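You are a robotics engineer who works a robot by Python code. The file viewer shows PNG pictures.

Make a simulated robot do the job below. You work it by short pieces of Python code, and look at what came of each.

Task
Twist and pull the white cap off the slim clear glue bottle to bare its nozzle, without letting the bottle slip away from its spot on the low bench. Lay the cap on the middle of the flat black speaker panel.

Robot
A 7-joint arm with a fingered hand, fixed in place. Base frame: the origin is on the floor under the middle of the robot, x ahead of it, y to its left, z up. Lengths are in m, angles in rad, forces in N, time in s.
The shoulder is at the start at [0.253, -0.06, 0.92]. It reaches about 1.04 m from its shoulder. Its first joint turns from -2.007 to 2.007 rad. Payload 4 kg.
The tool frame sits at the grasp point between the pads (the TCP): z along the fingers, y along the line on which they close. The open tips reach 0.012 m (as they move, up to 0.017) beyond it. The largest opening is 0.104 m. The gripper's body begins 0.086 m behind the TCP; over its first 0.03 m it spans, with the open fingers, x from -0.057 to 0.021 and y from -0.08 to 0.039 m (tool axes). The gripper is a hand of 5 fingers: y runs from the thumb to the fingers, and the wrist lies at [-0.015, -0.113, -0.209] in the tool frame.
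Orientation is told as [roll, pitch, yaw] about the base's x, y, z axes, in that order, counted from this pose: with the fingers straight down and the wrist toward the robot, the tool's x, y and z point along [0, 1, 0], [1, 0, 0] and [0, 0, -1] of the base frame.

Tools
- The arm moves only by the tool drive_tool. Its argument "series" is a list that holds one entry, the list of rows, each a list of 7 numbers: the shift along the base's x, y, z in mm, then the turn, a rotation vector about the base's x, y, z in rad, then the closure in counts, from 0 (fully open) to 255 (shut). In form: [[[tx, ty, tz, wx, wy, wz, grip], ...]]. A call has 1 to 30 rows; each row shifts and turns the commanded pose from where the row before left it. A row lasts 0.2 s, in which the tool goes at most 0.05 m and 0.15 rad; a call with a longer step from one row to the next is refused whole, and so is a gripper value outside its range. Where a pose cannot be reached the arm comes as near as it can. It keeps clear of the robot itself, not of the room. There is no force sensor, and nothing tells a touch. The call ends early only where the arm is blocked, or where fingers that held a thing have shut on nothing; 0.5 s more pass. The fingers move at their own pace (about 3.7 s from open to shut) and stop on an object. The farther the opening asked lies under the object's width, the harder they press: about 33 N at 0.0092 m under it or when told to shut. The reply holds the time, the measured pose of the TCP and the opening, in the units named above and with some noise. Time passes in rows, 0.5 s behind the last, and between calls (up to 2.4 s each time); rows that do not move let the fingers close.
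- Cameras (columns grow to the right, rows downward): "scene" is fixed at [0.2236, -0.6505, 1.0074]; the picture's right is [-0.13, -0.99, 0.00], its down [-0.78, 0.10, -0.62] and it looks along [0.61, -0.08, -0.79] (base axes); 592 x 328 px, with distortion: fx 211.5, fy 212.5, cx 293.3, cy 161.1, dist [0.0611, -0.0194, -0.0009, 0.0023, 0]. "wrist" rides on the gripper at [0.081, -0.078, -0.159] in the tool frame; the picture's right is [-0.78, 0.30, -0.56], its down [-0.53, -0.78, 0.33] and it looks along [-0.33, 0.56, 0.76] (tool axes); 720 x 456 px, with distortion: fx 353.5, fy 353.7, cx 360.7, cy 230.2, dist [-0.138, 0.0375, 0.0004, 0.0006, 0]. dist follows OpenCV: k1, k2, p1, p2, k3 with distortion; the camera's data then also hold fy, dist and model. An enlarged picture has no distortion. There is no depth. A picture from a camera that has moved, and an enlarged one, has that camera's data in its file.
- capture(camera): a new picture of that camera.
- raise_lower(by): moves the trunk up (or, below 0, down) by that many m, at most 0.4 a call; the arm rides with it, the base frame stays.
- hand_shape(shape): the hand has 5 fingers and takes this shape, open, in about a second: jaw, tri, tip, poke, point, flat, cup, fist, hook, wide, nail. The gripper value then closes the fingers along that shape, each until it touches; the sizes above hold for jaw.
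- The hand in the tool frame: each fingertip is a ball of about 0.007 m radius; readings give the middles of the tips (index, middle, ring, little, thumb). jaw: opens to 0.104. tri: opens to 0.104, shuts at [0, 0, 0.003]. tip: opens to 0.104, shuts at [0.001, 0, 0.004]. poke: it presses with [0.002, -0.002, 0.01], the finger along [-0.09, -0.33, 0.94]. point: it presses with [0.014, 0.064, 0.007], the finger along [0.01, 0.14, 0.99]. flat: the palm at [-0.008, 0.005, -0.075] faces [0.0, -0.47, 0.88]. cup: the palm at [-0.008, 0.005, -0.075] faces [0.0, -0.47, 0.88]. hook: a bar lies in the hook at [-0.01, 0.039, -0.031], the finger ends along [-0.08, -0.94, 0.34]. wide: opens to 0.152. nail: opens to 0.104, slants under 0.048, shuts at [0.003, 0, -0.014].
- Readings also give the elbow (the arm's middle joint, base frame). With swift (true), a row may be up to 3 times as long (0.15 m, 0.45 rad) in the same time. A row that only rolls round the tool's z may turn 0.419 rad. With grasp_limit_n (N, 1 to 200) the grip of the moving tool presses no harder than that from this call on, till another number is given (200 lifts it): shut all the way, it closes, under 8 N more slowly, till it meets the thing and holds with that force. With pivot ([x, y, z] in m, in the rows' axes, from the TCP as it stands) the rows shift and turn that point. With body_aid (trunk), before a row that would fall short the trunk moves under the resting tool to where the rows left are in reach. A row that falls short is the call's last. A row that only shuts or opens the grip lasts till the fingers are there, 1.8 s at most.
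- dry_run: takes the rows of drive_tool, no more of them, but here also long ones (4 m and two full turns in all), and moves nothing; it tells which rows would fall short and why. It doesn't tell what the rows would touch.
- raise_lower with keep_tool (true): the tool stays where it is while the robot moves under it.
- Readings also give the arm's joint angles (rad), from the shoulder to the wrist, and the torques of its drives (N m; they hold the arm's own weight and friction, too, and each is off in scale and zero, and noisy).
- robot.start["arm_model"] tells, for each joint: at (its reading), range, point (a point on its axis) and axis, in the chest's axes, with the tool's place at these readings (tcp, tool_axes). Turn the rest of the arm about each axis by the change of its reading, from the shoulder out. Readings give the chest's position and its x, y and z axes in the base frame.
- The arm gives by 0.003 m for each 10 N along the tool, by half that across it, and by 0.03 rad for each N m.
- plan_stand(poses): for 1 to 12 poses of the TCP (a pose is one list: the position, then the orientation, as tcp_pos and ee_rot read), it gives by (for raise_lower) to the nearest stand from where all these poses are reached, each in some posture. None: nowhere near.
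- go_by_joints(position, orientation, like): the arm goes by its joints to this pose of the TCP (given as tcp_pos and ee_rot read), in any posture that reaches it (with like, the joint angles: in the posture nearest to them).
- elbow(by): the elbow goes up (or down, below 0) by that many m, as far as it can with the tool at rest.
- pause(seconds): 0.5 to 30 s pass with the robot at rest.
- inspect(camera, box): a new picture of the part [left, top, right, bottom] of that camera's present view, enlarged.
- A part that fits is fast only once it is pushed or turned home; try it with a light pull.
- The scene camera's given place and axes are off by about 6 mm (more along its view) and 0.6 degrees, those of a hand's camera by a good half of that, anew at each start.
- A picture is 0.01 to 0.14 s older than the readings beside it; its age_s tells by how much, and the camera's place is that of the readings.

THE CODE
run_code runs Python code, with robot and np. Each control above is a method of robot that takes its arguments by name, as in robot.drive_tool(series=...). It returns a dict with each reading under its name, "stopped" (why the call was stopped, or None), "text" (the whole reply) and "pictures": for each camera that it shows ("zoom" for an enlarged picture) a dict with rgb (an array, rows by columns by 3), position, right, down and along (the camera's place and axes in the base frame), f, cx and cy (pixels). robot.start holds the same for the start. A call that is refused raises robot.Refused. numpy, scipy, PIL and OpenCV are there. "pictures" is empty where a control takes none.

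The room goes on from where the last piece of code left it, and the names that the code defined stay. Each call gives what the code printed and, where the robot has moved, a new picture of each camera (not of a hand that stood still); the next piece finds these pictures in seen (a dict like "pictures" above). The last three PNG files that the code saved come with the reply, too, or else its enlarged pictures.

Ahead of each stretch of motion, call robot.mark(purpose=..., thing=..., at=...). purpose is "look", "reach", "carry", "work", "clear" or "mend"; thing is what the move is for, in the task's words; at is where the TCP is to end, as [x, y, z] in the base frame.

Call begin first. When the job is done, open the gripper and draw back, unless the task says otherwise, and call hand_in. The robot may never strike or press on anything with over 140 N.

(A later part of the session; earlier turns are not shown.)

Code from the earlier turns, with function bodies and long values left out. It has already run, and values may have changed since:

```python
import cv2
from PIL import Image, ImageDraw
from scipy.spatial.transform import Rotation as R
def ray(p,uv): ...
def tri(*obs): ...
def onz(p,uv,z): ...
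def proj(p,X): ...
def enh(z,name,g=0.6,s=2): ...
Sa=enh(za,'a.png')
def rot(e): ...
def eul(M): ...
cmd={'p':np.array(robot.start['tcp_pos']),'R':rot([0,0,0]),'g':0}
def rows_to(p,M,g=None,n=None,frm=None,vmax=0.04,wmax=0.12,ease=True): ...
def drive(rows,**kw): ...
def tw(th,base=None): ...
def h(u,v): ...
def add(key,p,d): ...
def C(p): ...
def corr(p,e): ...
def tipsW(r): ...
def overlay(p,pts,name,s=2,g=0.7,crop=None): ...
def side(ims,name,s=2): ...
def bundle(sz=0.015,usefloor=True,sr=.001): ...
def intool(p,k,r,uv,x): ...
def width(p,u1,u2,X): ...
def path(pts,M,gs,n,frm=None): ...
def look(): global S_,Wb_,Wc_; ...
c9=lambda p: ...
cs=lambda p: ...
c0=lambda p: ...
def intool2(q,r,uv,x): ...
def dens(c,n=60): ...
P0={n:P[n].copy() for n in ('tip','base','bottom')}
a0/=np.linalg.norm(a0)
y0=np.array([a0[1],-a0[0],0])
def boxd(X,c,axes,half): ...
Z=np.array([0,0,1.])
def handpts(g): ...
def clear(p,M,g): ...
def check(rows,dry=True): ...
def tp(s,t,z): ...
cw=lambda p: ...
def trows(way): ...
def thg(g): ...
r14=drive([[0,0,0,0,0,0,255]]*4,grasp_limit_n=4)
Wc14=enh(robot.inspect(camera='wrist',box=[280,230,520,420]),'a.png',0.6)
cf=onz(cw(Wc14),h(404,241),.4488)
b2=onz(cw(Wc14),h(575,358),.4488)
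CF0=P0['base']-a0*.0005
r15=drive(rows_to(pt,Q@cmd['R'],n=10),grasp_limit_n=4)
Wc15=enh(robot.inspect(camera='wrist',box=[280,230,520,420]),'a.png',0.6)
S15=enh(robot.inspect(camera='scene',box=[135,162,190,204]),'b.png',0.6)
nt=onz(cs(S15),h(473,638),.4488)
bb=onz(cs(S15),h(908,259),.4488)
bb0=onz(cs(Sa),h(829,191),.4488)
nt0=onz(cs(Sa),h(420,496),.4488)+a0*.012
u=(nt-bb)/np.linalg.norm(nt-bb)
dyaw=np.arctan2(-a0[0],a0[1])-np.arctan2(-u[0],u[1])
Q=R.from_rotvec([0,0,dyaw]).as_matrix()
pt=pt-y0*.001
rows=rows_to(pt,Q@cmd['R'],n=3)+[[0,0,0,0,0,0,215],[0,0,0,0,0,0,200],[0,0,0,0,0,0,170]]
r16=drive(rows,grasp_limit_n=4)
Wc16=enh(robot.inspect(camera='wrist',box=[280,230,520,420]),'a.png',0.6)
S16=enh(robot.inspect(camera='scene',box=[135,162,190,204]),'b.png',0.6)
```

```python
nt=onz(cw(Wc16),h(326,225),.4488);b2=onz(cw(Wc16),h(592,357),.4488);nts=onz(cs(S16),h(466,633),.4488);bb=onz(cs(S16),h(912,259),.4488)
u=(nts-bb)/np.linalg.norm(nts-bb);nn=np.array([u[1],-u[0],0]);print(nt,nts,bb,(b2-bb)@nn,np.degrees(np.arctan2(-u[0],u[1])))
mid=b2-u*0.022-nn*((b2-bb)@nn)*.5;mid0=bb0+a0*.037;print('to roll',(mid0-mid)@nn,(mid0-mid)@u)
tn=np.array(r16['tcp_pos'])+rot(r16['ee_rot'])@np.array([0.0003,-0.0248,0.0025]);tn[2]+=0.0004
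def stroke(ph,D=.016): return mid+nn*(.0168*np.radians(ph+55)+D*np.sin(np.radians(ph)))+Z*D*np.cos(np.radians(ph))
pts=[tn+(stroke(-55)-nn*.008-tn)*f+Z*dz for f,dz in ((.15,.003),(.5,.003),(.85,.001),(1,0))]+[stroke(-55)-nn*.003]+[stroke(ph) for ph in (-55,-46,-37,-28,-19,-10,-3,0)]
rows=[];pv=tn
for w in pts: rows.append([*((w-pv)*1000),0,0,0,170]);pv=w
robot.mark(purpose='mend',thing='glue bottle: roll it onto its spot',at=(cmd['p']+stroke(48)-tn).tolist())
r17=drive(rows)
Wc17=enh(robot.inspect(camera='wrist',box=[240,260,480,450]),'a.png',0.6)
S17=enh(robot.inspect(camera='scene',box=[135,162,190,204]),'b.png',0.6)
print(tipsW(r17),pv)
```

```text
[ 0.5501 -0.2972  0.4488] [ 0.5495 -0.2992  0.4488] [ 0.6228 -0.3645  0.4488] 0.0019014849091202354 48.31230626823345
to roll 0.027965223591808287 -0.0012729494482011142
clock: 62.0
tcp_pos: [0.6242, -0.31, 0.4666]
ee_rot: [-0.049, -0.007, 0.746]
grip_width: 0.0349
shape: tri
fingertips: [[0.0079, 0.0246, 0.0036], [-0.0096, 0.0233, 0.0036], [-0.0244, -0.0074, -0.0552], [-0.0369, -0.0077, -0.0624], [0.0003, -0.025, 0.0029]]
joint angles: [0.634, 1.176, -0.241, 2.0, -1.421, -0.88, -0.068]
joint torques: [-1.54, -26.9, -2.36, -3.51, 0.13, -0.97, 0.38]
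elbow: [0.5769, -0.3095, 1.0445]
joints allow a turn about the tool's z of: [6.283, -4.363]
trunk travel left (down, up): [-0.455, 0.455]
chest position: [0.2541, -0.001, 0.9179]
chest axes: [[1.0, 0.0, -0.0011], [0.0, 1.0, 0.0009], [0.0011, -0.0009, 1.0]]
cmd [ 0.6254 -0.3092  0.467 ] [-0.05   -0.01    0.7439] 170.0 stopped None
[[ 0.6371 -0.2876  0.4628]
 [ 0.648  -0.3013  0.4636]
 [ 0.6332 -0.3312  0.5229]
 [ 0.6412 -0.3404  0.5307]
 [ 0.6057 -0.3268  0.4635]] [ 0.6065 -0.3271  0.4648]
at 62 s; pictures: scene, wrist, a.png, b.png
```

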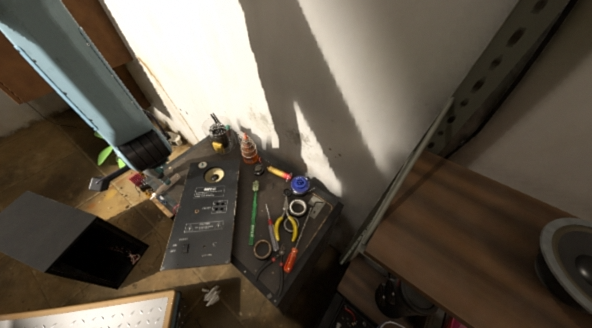

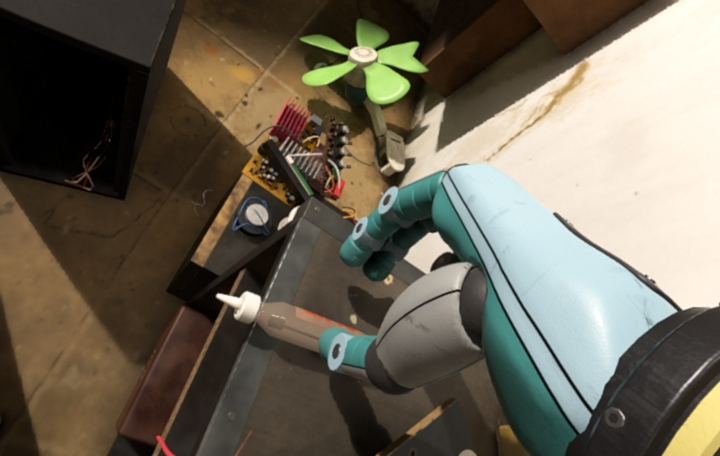

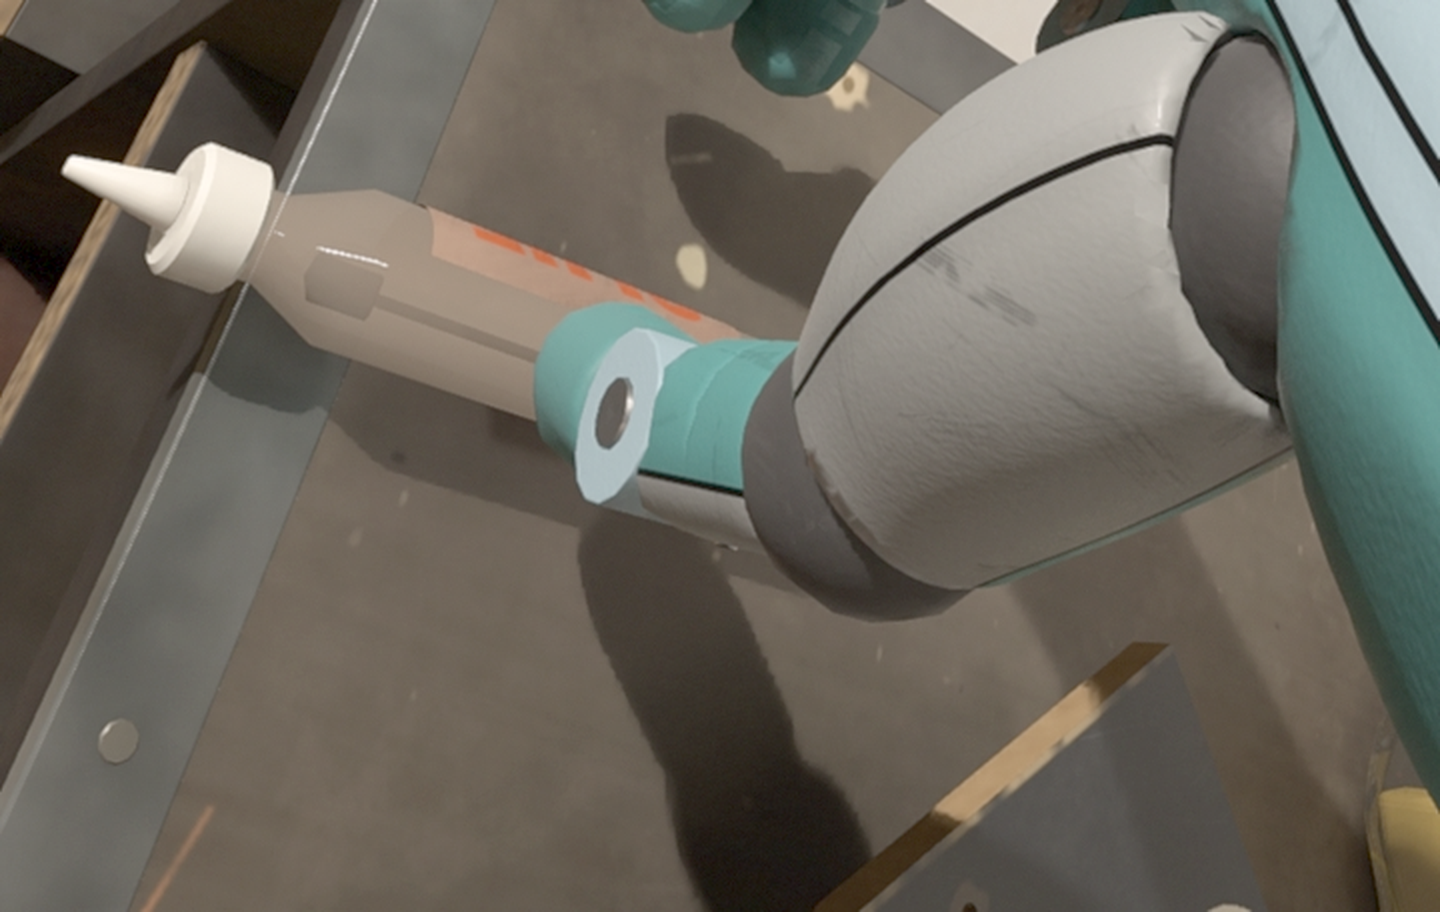

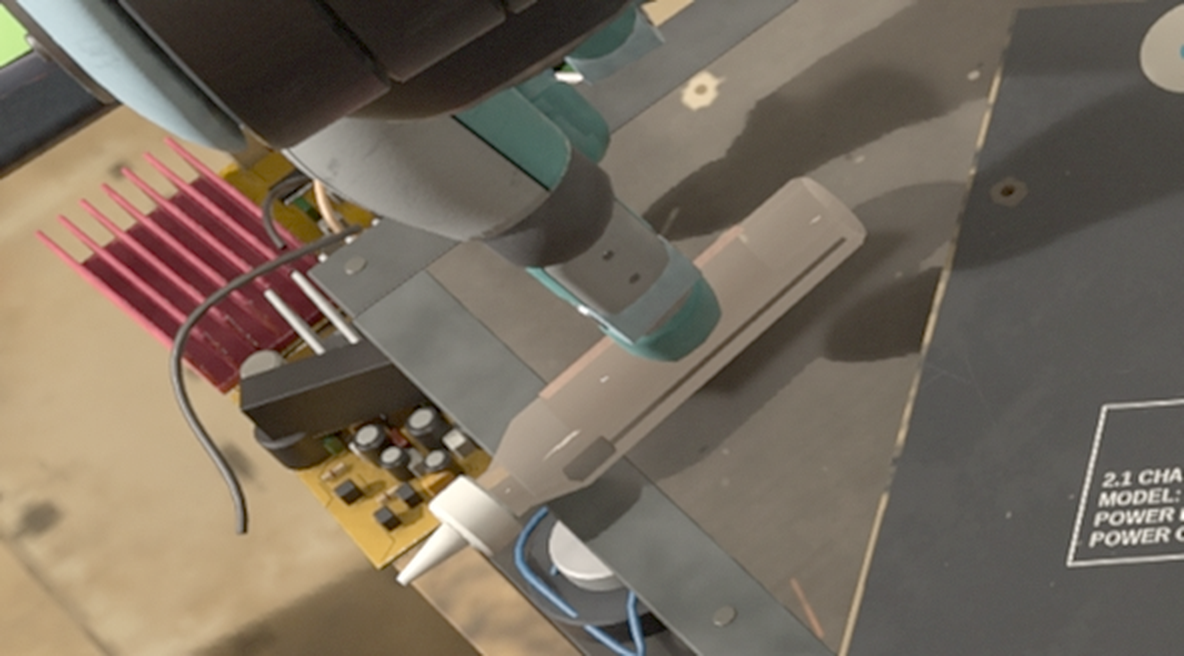

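```python
nts=onz(cs(S17),h(401,581),.4488);bb=onz(cs(S17),h(836,206),.4488)
nt=onz(cw(Wc17),h(68,167),.4488);b2=onz(cw(Wc17),h(390,285),.4488)
u=(nts-bb)/np.linalg.norm(nts-bb);nn=np.array([u[1],-u[0],0]);print(np.degrees(np.arctan2(-u[0],u[1])))
print('off',(nts-nt0)@a0,(nts-nt0)@y0,(bb-bb0)@a0,(bb-bb0)@y0)
t=tipsW(r17)[4];print('thumb rel',(t-b2)@nn,(t-bb)@nn,t[2]-.4488)
v=cw(Wc17)['position']-b2;ca=np.degrees(np.arctan2(v@nn,v[2]));print('cam',ca)
# label edge offset across the body
top=np.array([428,206]);bot=np.array([368,365]);e=np.array([433,257]);d=np.array([-0.335,0.942])
f=((e-top)@d)/((bot-top)@d);le=ca+np.degrees(np.arcsin(1-2*f));print('label edge',le,'centre',le+78)
```

```text
50.403118012286335
off -0.00018238995111462063 -0.013637039448913379 0.0012970673484325472 -0.004228146813024463
thumb rel -0.005314403966703481 -0.004604658534342308 0.014713859388818862
cam -14.602093498211463
label edge 12.405856705267517 centre 90.40585670526752
at 62 s; pictures: none, as the robot has not moved
```

```python
def st2(ph,D=.0155): return nn*(.0165*np.radians(ph)+D*np.sin(np.radians(ph)))+Z*D*np.cos(np.radians(ph))
phs=[-19,-13,-5,3,11,18,23,25]
rows=[[*((st2(b)-st2(a_))*1000),0,0,0,170] for a_,b in zip(phs[:-1],phs[1:])]
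rows+=[[0,0,dz,0,0,0,170] for dz in (0.5,1.5,4,10,14,8)]
r18=drive(rows)
Wc18=enh(robot.inspect(camera='wrist',box=[200,280,440,456]),'a.png',0.6)
S18=enh(robot.inspect(camera='scene',box=[135,162,190,204]),'b.png',0.6)
```

```text
clock: 65.2
tcp_pos: [0.6388, -0.2913, 0.5041]
ee_rot: [-0.049, -0.012, 0.744]
grip_width: 0.0358
shape: tri
fingertips: [[0.0079, 0.0246, 0.0036], [-0.0096, 0.0233, 0.0036], [-0.0244, -0.0074, -0.0552], [-0.0369, -0.0077, -0.0624], [0.0003, -0.025, 0.0029]]
joint angles: [0.593, 1.084, -0.232, 2.061, -1.422, -0.859, -0.023]
joint torques: [-1.24, -26.01, -1.94, -3.03, -0.06, -1.21, 0.37]
elbow: [0.5752, -0.2876, 1.0815]
joints allow a turn about the tool's z of: [6.283, -4.538]
trunk travel left (down, up): [-0.455, 0.455]
chest position: [0.2541, -0.001, 0.9179]
chest axes: [[1.0, 0.0, -0.0011], [0.0, 1.0, 0.0008], [0.0011, -0.0008, 1.0]]
cmd [ 0.6409 -0.2905  0.5044] [-0.05   -0.01    0.7439] 170.0 stopped None
at 65 s; pictures: scene, wrist, a.png, b.png
```

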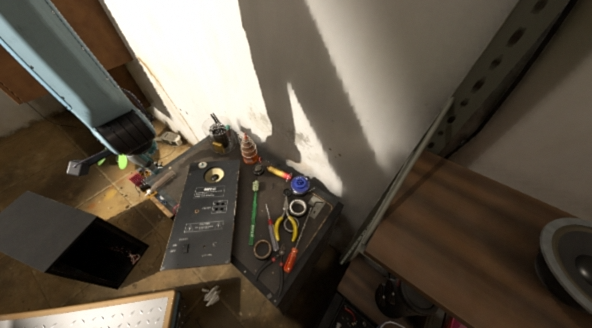

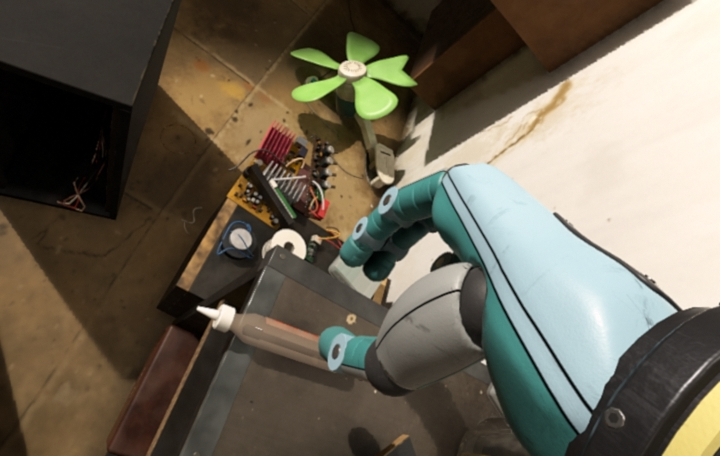

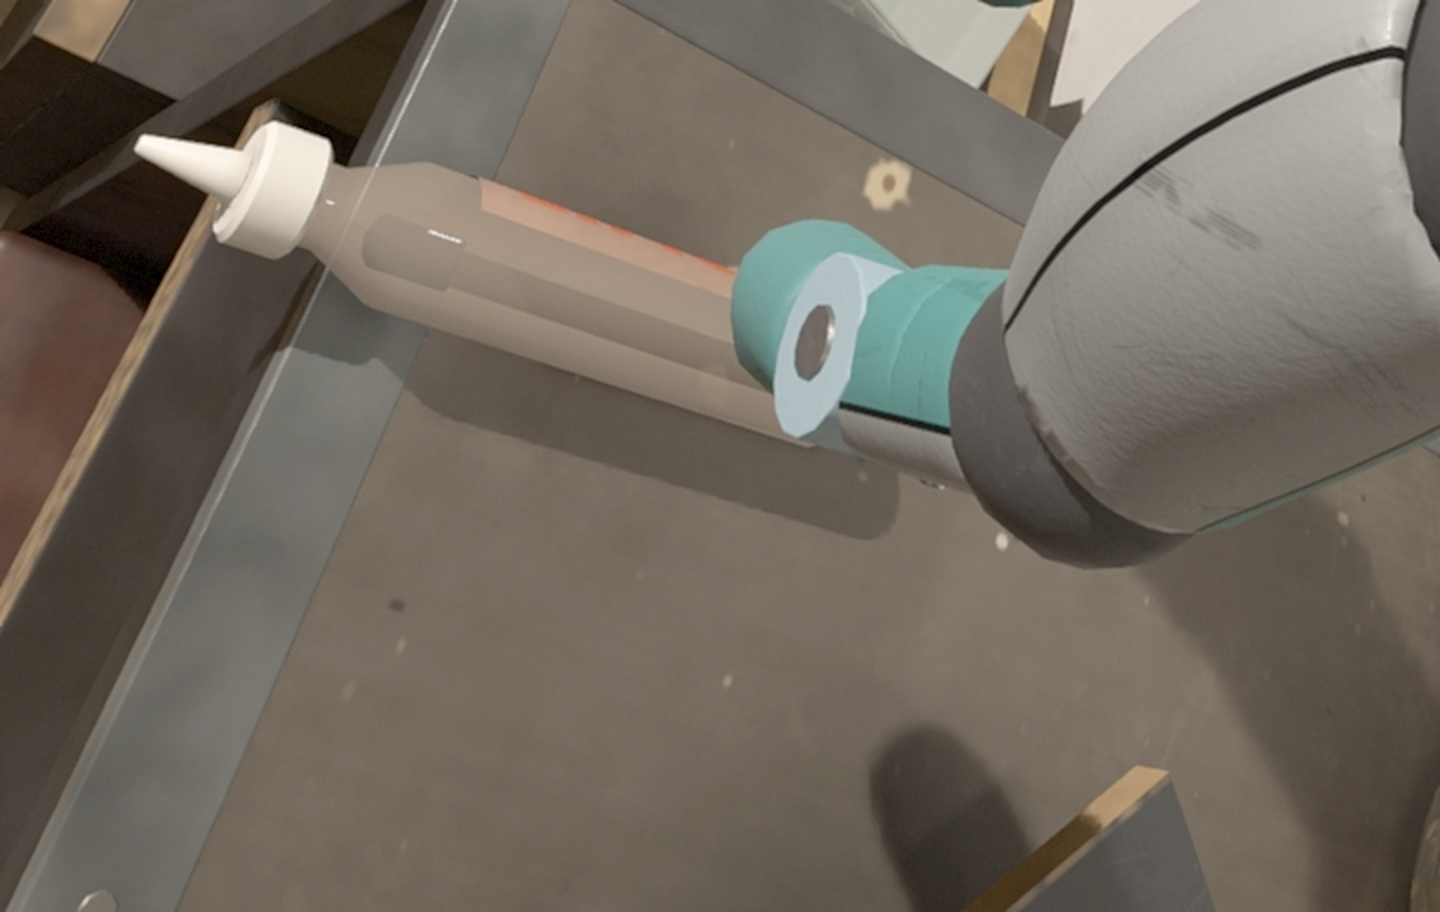

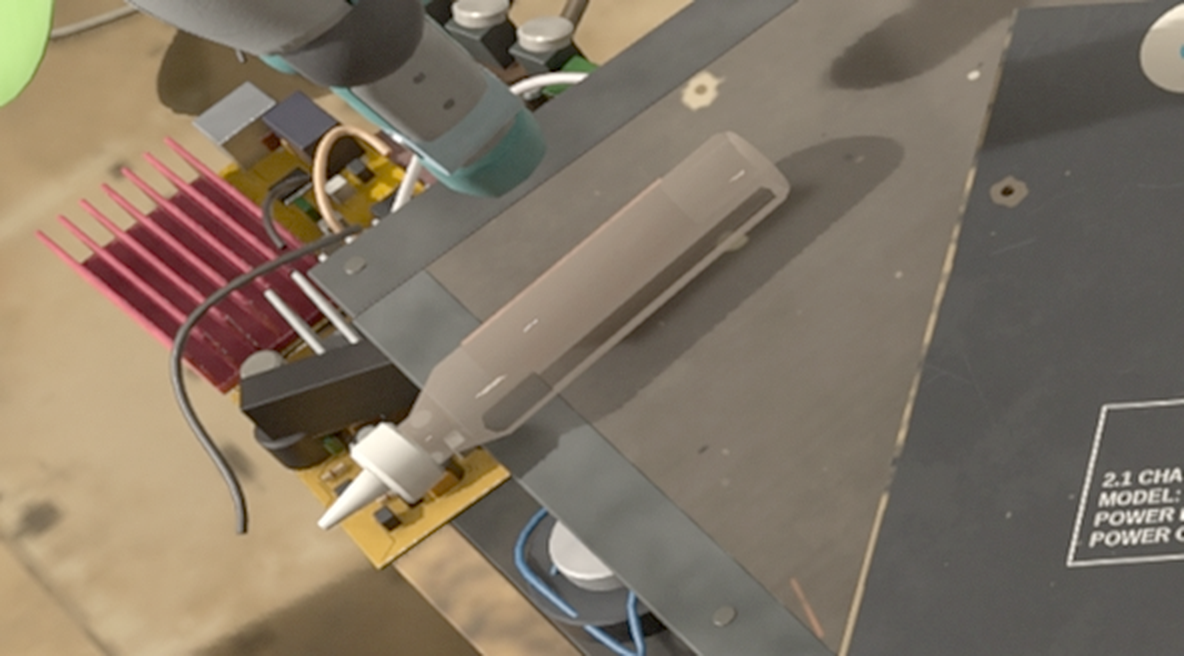

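```python
S18=enh(robot.inspect(camera='scene',box=[135,162,190,204]),'b.png',0.6)
nts=onz(cs(S18),h(321,526),.4488);bb=onz(cs(S18),h(759,160),.4488)
nt=onz(cw(Wc18),h(140,146),.4488);b2=onz(cw(Wc18),h(452,253),.4488);b3=onz(cw(Wc18),h(680,326),.4488)
u=(nts-bb)/np.linalg.norm(nts-bb);nn=np.array([u[1],-u[0],0]);print(np.degrees(np.arctan2(-u[0],u[1])),nt,nts,b2,b3)
print('off',(nts-nt0)@a0,(nts-nt0)@y0,(bb-bb0)@a0,(bb-bb0)@y0)
v=cw(Wc18)['position']-b2;ca=np.degrees(np.arctan2(v@nn,v[2]));print('cam',ca)
top=np.array([479,177]);bot=np.array([428,326]);e=np.array([482,211]);d=np.array([-0.32,0.947])
f=((e-top)@d)/((bot-top)@d);le=ca+np.degrees(np.arcsin(1-2*f));print('label edge',le,'centre',le+78,'dia',width(cw(Wc18),top,bot,b2))
```

```text
50.15533210092299 [ 0.5762 -0.2663  0.4488] [ 0.5757 -0.2669  0.4488] [ 0.6065 -0.2915  0.4488] [ 0.6327 -0.3125  0.4488]
off 0.0026047490213507106 0.008631331163022336 0.004067839771948901 0.01761508294392496
cam -11.779429304275098
label edge 25.315181160784064 centre 103.31518116078406 dia 18.563776189725
at 65 s; pictures: b.png
```

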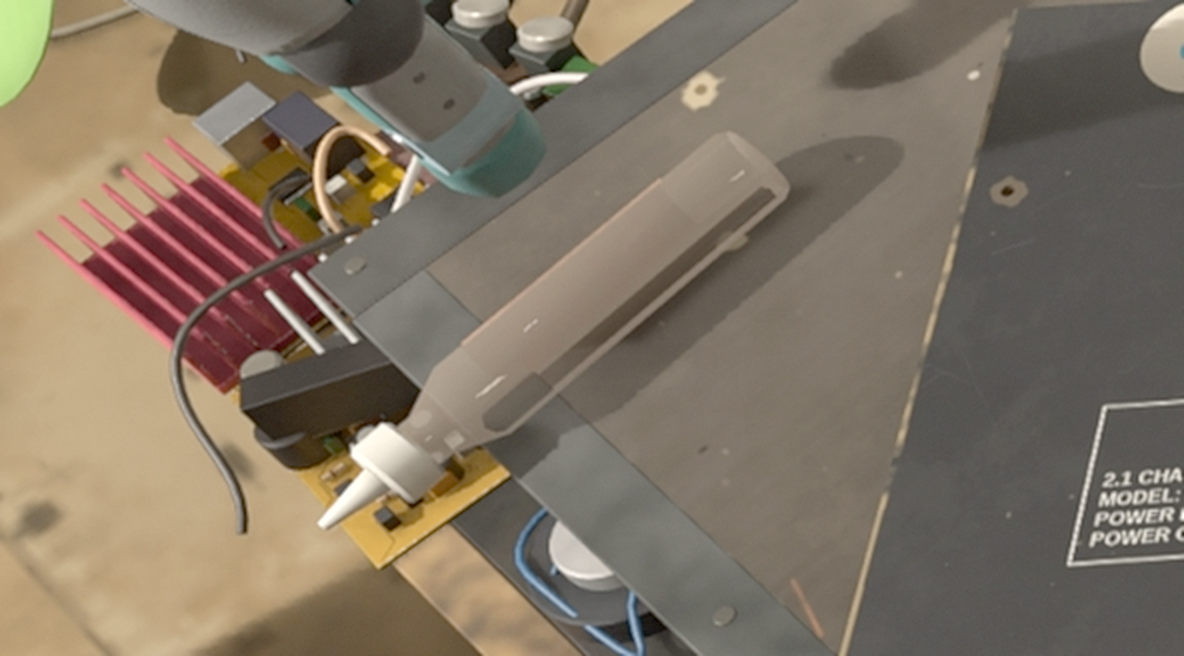

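```python
bias=np.array([-.0013,-.0009,0.0])
mid=(b2+b3)/2-u*.002-nn*.0005
M=rot([0,0,np.arctan2(-u[0],u[1])]);p=mid.copy();p[2]=.4515;p-=bias
robot.mark(purpose='mend',thing='glue bottle back to its spot',at=p.tolist())
rows=path([p+Z*.028,p],M,[170,180],7)+[[0,0,0,0,0,0,255]]*5
r19=drive(rows,grasp_limit_n=4)
Wc19=enh(robot.inspect(camera='wrist',box=[230,200,470,400]),'a.png',0.6)
S19=enh(robot.inspect(camera='scene',box=[135,162,190,204]),'b.png',0.6)
```

```text
clock: 69.0
tcp_pos: [0.6211, -0.3016, 0.4514]
ee_rot: [0.002, 0.001, 0.877]
grip_width: 0.0135
shape: tri
fingertips: [[0.0082, 0.0139, 0.0042], [-0.0084, 0.0138, 0.0039], [-0.0246, -0.0062, -0.0625], [-0.0368, -0.0072, -0.0681], [0.0002, -0.0146, 0.0034]]
joint angles: [0.607, 1.22, -0.257, 1.927, -1.58, -0.887, 0.005]
joint torques: [-1.46, -26.38, -2.73, -3.16, -0.1, -0.95, 0.47]
elbow: [0.5823, -0.303, 1.0296]
joints allow a turn about the tool's z of: [6.283, -4.363]
trunk travel left (down, up): [-0.455, 0.455]
chest position: [0.2541, -0.001, 0.9179]
chest axes: [[1.0, 0.0, -0.0011], [0.0, 1.0, 0.0009], [0.0011, -0.0009, 1.0]]
cmd [ 0.6221 -0.3028  0.4515] [-0.      0.      0.8754] 255.0 stopped None
at 69 s; pictures: scene, wrist, a.png, b.png
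```

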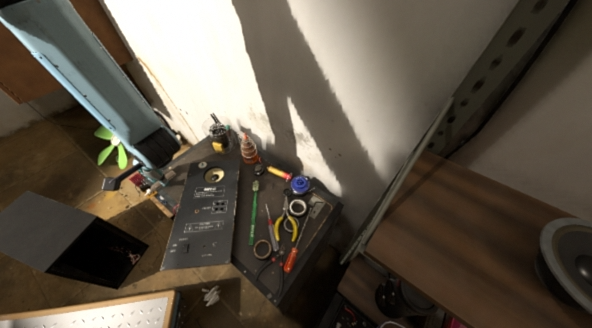

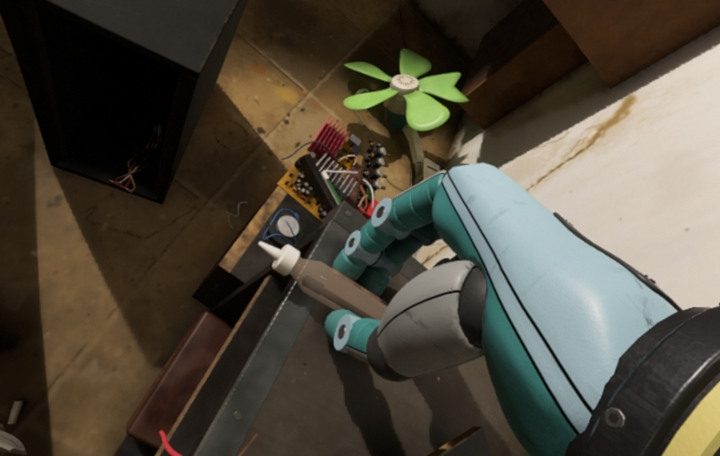

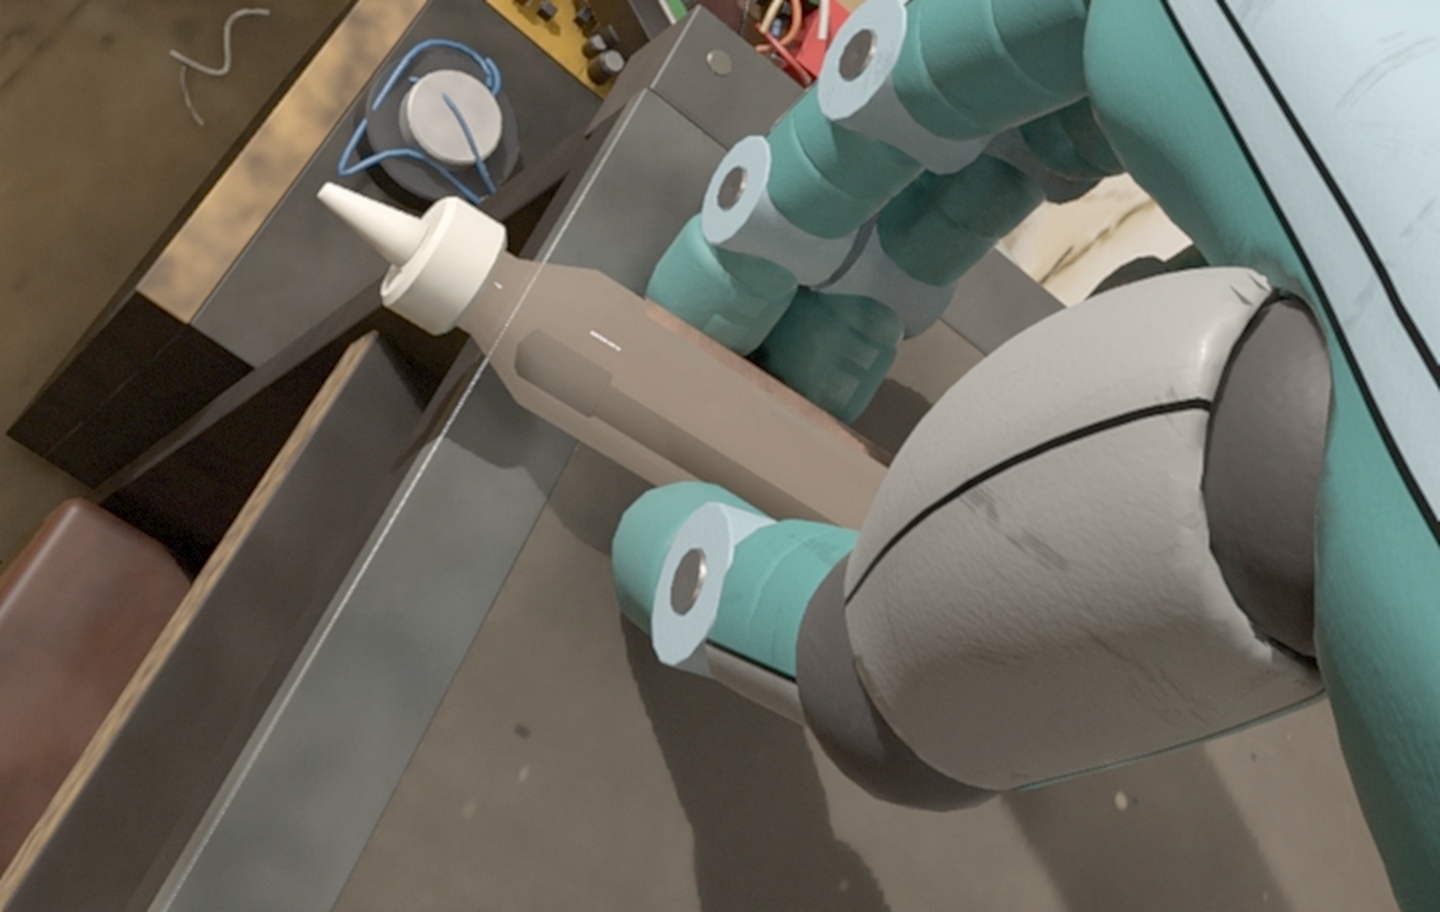

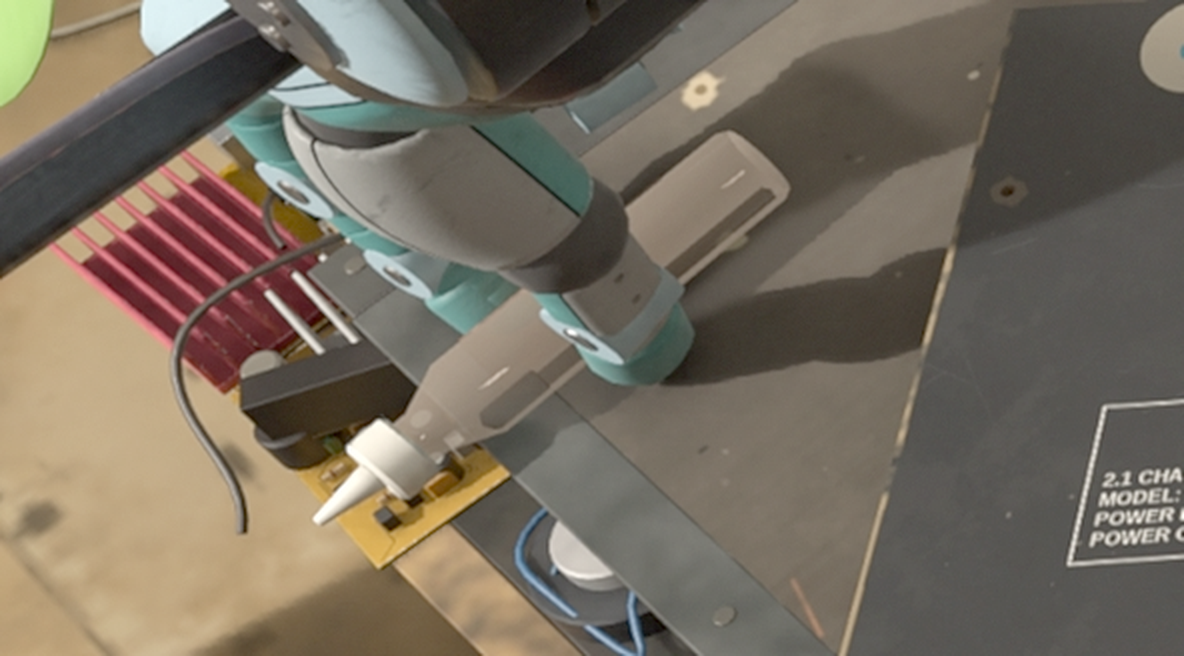

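```python
nts=onz(cs(S19),h(316,521),.4488);bb=onz(cs(S19),h(759,160),.4488);u=(nts-bb)/np.linalg.norm(nts-bb)
dyaw=np.arctan2(-a0[0],a0[1])-np.arctan2(-u[0],u[1]);Q=R.from_rotvec([0,0,dyaw]).as_matrix()
pt=(nt0+bb0)/2-y0*.0125+Q@(cmd['p']-(nts+bb)/2);pt[2]=cmd['p'][2]+.001
M=R.from_rotvec(a0*0.1).as_matrix()@Q@cmd['R']
robot.mark(purpose='mend',thing='glue bottle back to its spot',at=pt.tolist())
rows=path([(cmd['p']+pt)/2+Z*.004,pt],M,[255,255],6)+[[0,0,0,0,0,0,215],[0,0,0,0,0,0,200],[0,0,0,0,0,0,180]]
r20=drive(rows,grasp_limit_n=4)
Wc20=enh(robot.inspect(camera='wrist',box=[230,200,470,400]),'a.png',0.6)
S20=enh(robot.inspect(camera='scene',box=[135,162,190,204]),'b.png',0.6)
print(tipsW(r20))
```

```text
clock: 72.0
tcp_pos: [0.605, -0.3263, 0.4535]
ee_rot: [0.003, 0.095, 0.806]
grip_width: 0.0349
shape: tri
fingertips: [[0.0081, 0.0246, 0.0044], [-0.0086, 0.0256, 0.0036], [-0.0252, -0.0081, -0.056], [-0.036, -0.0075, -0.0619], [0.0007, -0.0224, 0.0028]]
joint angles: [0.599, 1.199, -0.291, 1.955, -1.532, -0.82, 0.028]
joint torques: [-2.6, -24.94, -1.26, -2.82, -0.04, -0.73, 0.44]
elbow: [0.5858, -0.3006, 1.0355]
joints allow a turn about the tool's z of: [6.283, -4.363]
trunk travel left (down, up): [-0.455, 0.455]
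chest position: [0.254, -0.001, 0.9179]
chest axes: [[1.0, 0.0, -0.0009], [0.0, 1.0, 0.0008], [0.0009, -0.0008, 1.0]]
cmd [ 0.6054 -0.3245  0.4525] [0.0017 0.1    0.8054] 180.0 stopped None
[[ 0.6158 -0.3033  0.4468]
 [ 0.6286 -0.3141  0.4475]
 [ 0.6214 -0.3459  0.5099]
 [ 0.63   -0.3525  0.5157]
 [ 0.5889 -0.3421  0.4528]]
at 72 s; pictures: scene, wrist, a.png, b.png
```

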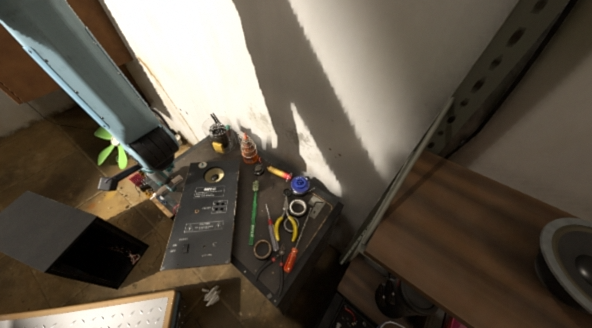

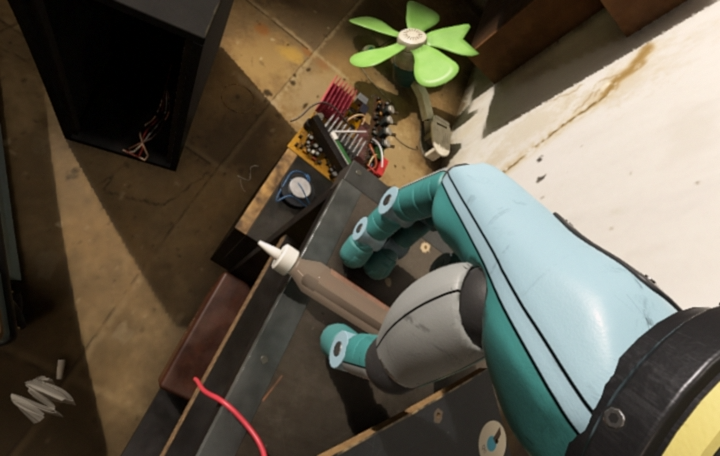

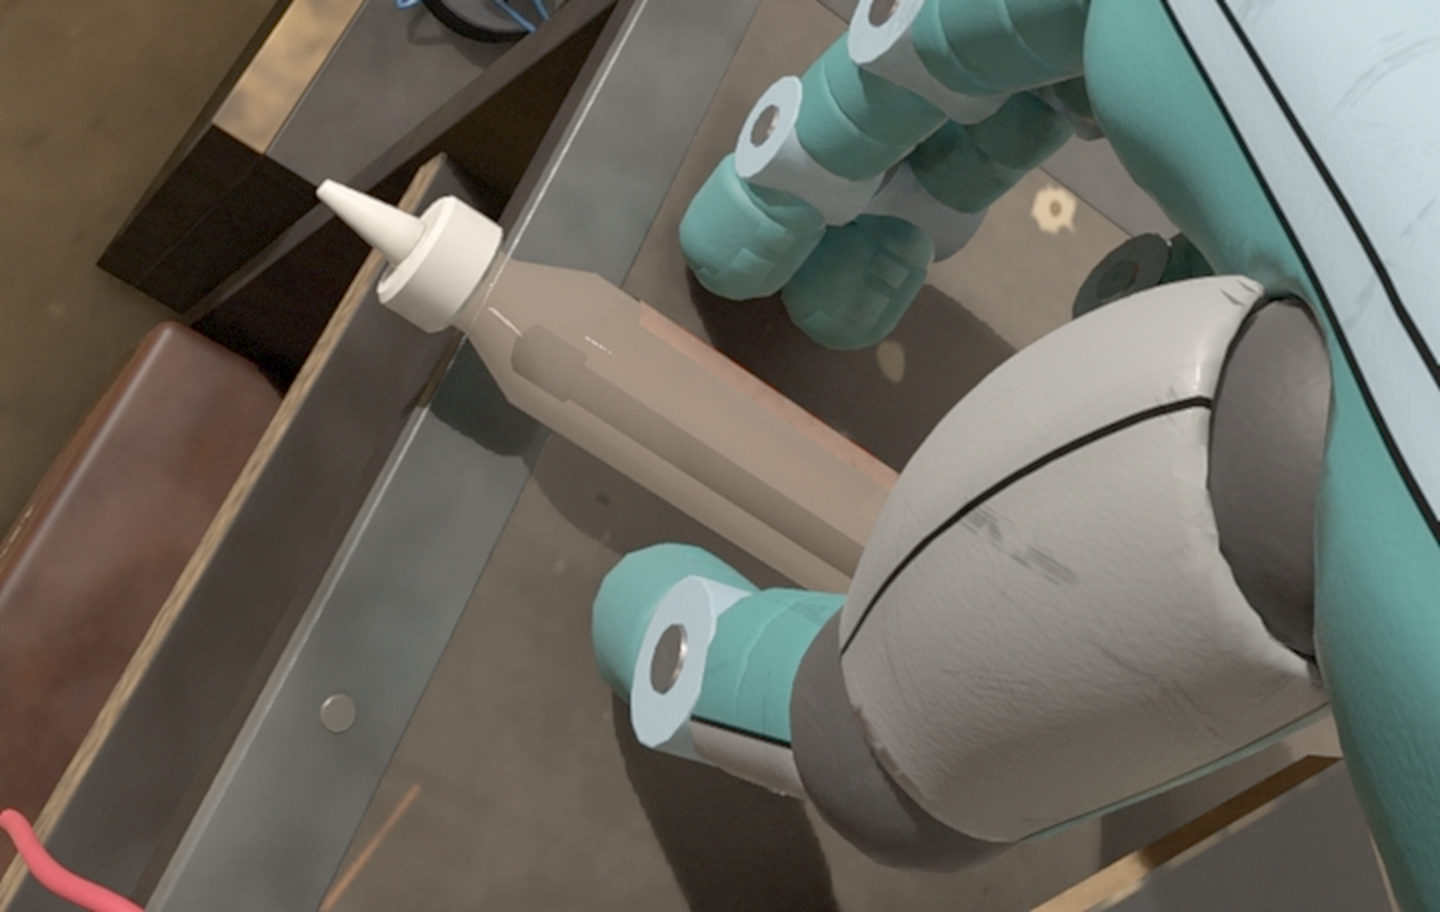

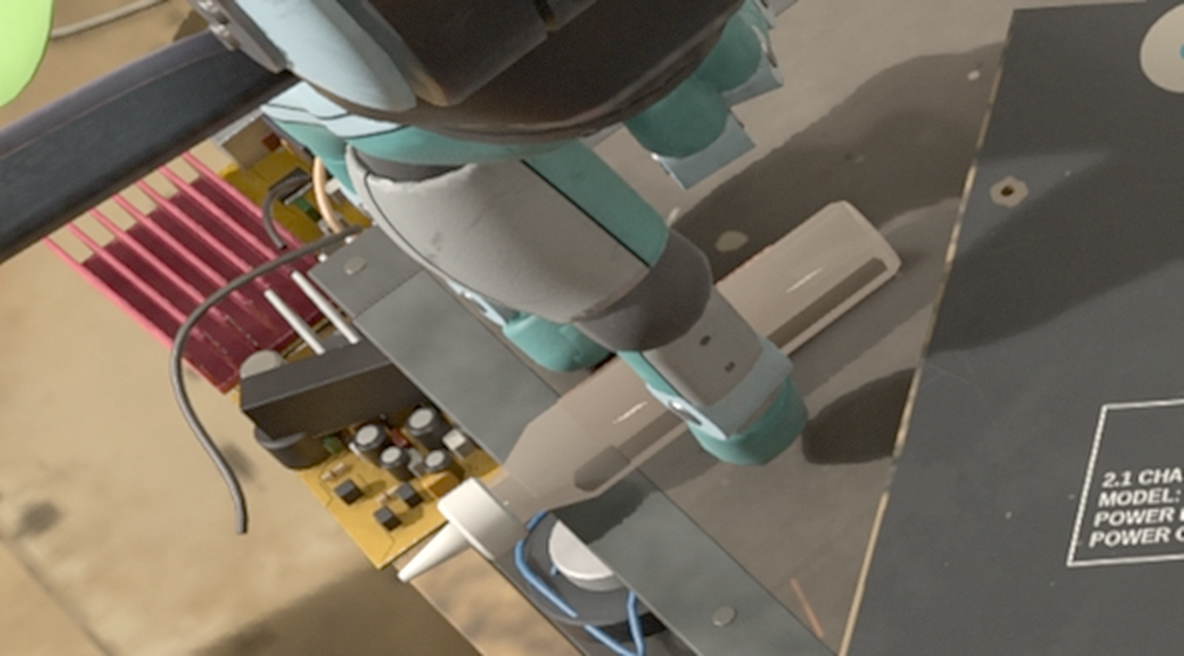

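```python
nts=onz(cs(S20),h(401,578),.4488);bb=onz(cs(S20),h(872,233),.4488);u=(nts-bb)/np.linalg.norm(nts-bb);nn=np.array([u[1],-u[0],0])
print('off',(nts-nt0)@a0,(nts-nt0)@y0,(bb-bb0)@a0,(bb-bb0)@y0)
b2=onz(cw(Wc20),h(705,440),.4488);tn=tipsW(r20)[4];rel=nn*((tn-b2)@nn)+Z*(tn[2]-.0005-.4488);print(rel@nn,rel[2])
def st3(ph,D=.0153): return nn*(D*np.radians(ph+75)+D*np.sin(np.radians(ph)))+Z*D*np.cos(np.radians(ph))
rows=[];pv=rel
for w in [st3(-75)-nn*.003]+[st3(ph) for ph in (-75,-68,-61,-54,-47,-41,-36,-33)]: rows.append([*((w-pv)*1000),0,0,0,180]);pv=w
robot.mark(purpose='mend',thing='glue bottle: roll it onto its spot',at=(cmd['p']+pv-rel).tolist())
r21=drive(rows)
Wc21=enh(robot.inspect(camera='wrist',box=[230,220,470,420]),'a.png',0.6)
S21=enh(robot.inspect(camera='scene',box=[135,162,190,204]),'b.png',0.6)
print(tipsW(r21))
```

```text
off -0.0005178546123670083 -0.013066682755189837 0.0008005354236653242 -0.015415488038694617
-0.020358896348006594 0.0035395291486142733
clock: 74.1
tcp_pos: [0.6214, -0.3102, 0.4617]
ee_rot: [0.003, 0.097, 0.806]
grip_width: 0.0319
shape: tri
fingertips: [[0.0089, 0.0231, 0.0043], [-0.0095, 0.0227, 0.0037], [-0.0251, -0.0078, -0.0552], [-0.036, -0.0075, -0.0619], [0.0007, -0.0224, 0.0028]]
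joint angles: [0.562, 1.176, -0.276, 1.967, -1.517, -0.799, 0.056]
joint torques: [-2.09, -26.66, -1.87, -3.16, 0.04, -0.95, 0.36]
elbow: [0.5895, -0.2863, 1.0447]
joints allow a turn about the tool's z of: [6.283, -4.538]
trunk travel left (down, up): [-0.455, 0.455]
chest position: [0.2541, -0.001, 0.9178]
chest axes: [[1.0, 0.0, -0.0011], [0.0, 1.0, 0.0009], [0.0011, -0.0009, 1.0]]
cmd [ 0.6223 -0.3084  0.4618] [0.0017 0.1    0.8054] 180.0 stopped None
[[ 0.6306 -0.2877  0.4552]
 [ 0.6436 -0.3007  0.4558]
 [ 0.638  -0.3294  0.5173]
 [ 0.6465 -0.3363  0.5239]
 [ 0.6053 -0.326   0.4611]]
at 74 s; pictures: scene, wrist, a.png, b.png
```

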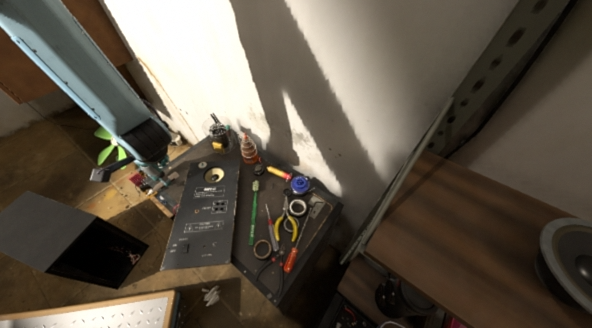

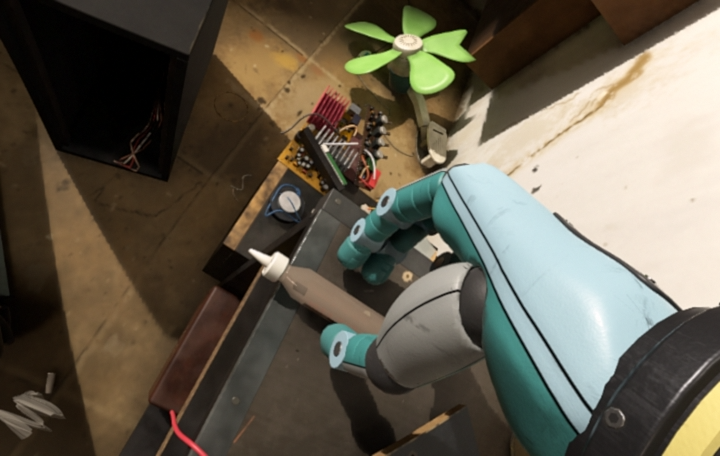

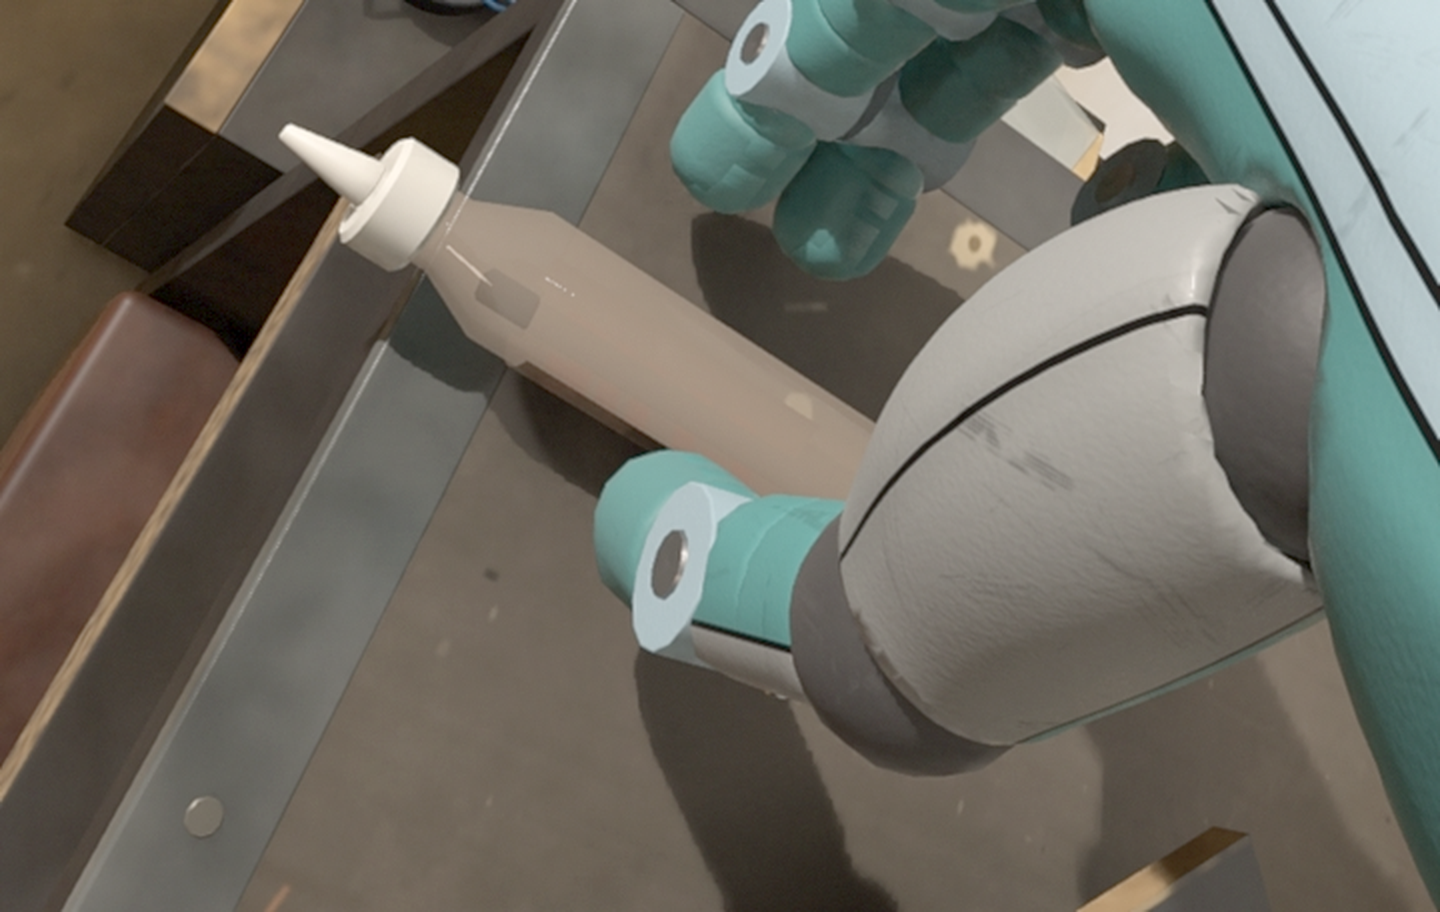

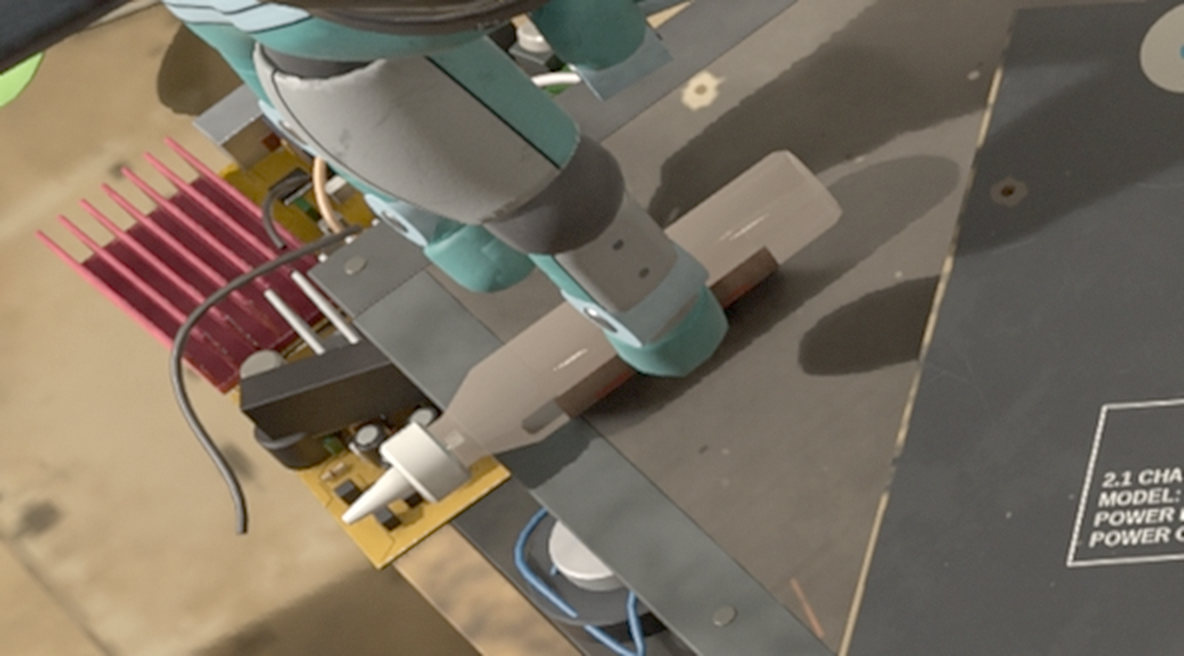

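```python
S21=robot.inspect(camera='scene',box=[135,162,190,204])['pictures']['zoom']
def crop(p,b,s=6): return cv2.resize((255*(p['rgb'][b[1]:b[3],b[0]:b[2]]/255.)**.6).astype(np.uint8),None,fx=s,fy=s,interpolation=cv2.INTER_CUBIC)
Image.fromarray(np.concatenate([crop(Sa,(330,60,450,170)),crop(S21,(330,60,450,170))],1)).save('a.png')
nts=onz(cs(S21),h(345,519),.4488);bb=onz(cs(S21),h(814,181),.4488)
print('off',(nts-nt0)@a0,(nts-nt0)@y0,(bb-bb0)@a0,(bb-bb0)@y0)
b2=onz(cw(Wc21),h(662,366),.4488)
for t in tipsW(r21)[[0,1,4]]: print((t-b2)@y0,t[2]-.4488)
```

```text
off -0.0008878000342901675 0.006495386551289382 0.00038558757503390136 0.004462275684167767
0.026354707715948833 0.006409619339306061
0.02634337261964989 0.006990594915546877
-0.01863218201635077 0.012284659230819561
at 74 s; pictures: a.png
```

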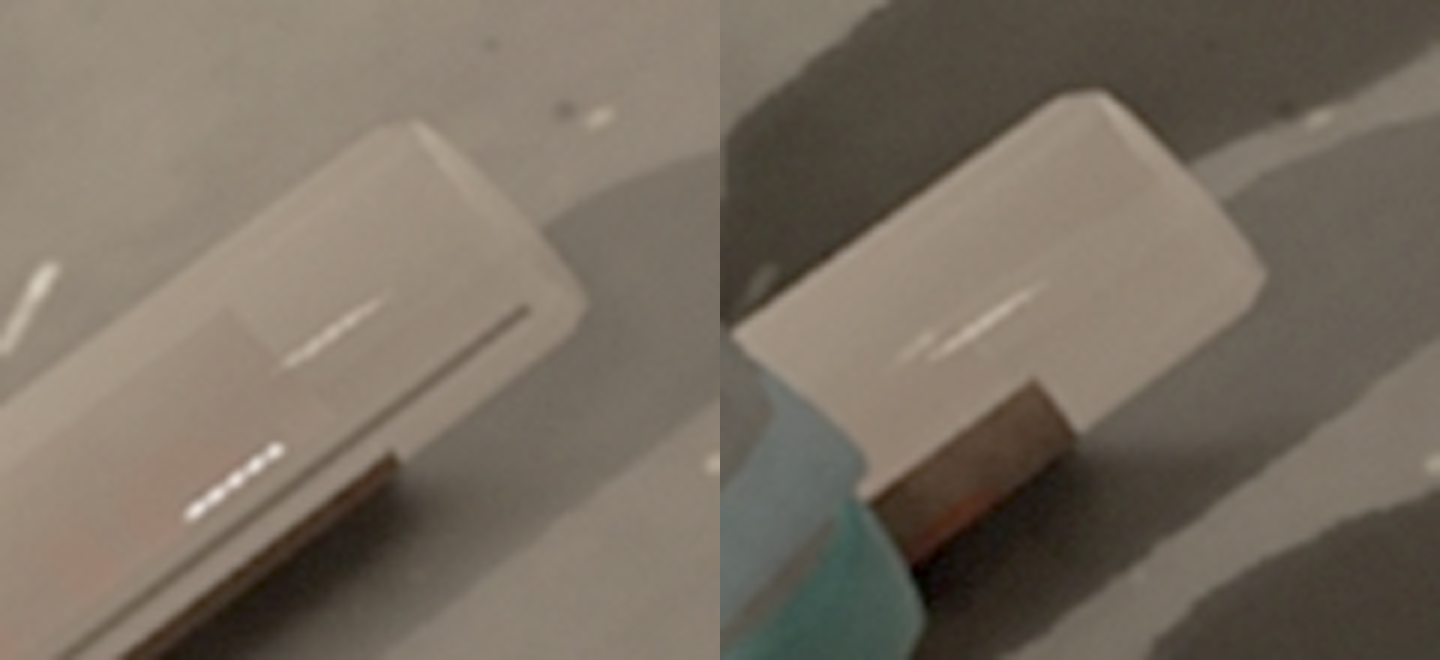

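```python
rows=[[*(-y0*d),0,0,0,180] for d in (4,4,2)]+[[*(-y0*.65+Z*.22),0,0,0,180]]*11
r22=drive(rows)
S22=robot.inspect(camera='scene',box=[135,162,190,204])['pictures']['zoom'];enh(S22,'b.png',.6)
Image.fromarray(np.concatenate([crop(Sa,(330,60,450,170)),crop(S22,(330,60,450,170))],1)).save('a.png')
```

```text
clock: 77.2
tcp_pos: [0.6078, -0.3213, 0.4641]
ee_rot: [0.003, 0.097, 0.806]
grip_width: 0.0319
shape: tri
fingertips: [[0.0089, 0.0231, 0.0043], [-0.0095, 0.0227, 0.0037], [-0.0251, -0.0078, -0.0552], [-0.036, -0.0075, -0.0619], [0.0007, -0.0224, 0.0028]]
joint angles: [0.585, 1.175, -0.291, 1.972, -1.539, -0.817, 0.045]
joint torques: [-0.59, -27.27, -2.27, -3.61, -0.12, -1.17, 0.26]
elbow: [0.5845, -0.2944, 1.0449]
joints allow a turn about the tool's z of: [6.283, -4.538]
trunk travel left (down, up): [-0.455, 0.455]
chest position: [0.2541, -0.001, 0.9179]
chest axes: [[1.0, 0.0, -0.0011], [0.0, 1.0, 0.0009], [0.0011, -0.0009, 1.0]]
cmd [ 0.6102 -0.3206  0.4642] [0.0017 0.1    0.8054] 180.0 stopped None
at 77 s; pictures: scene, wrist, b.png, a.png
```

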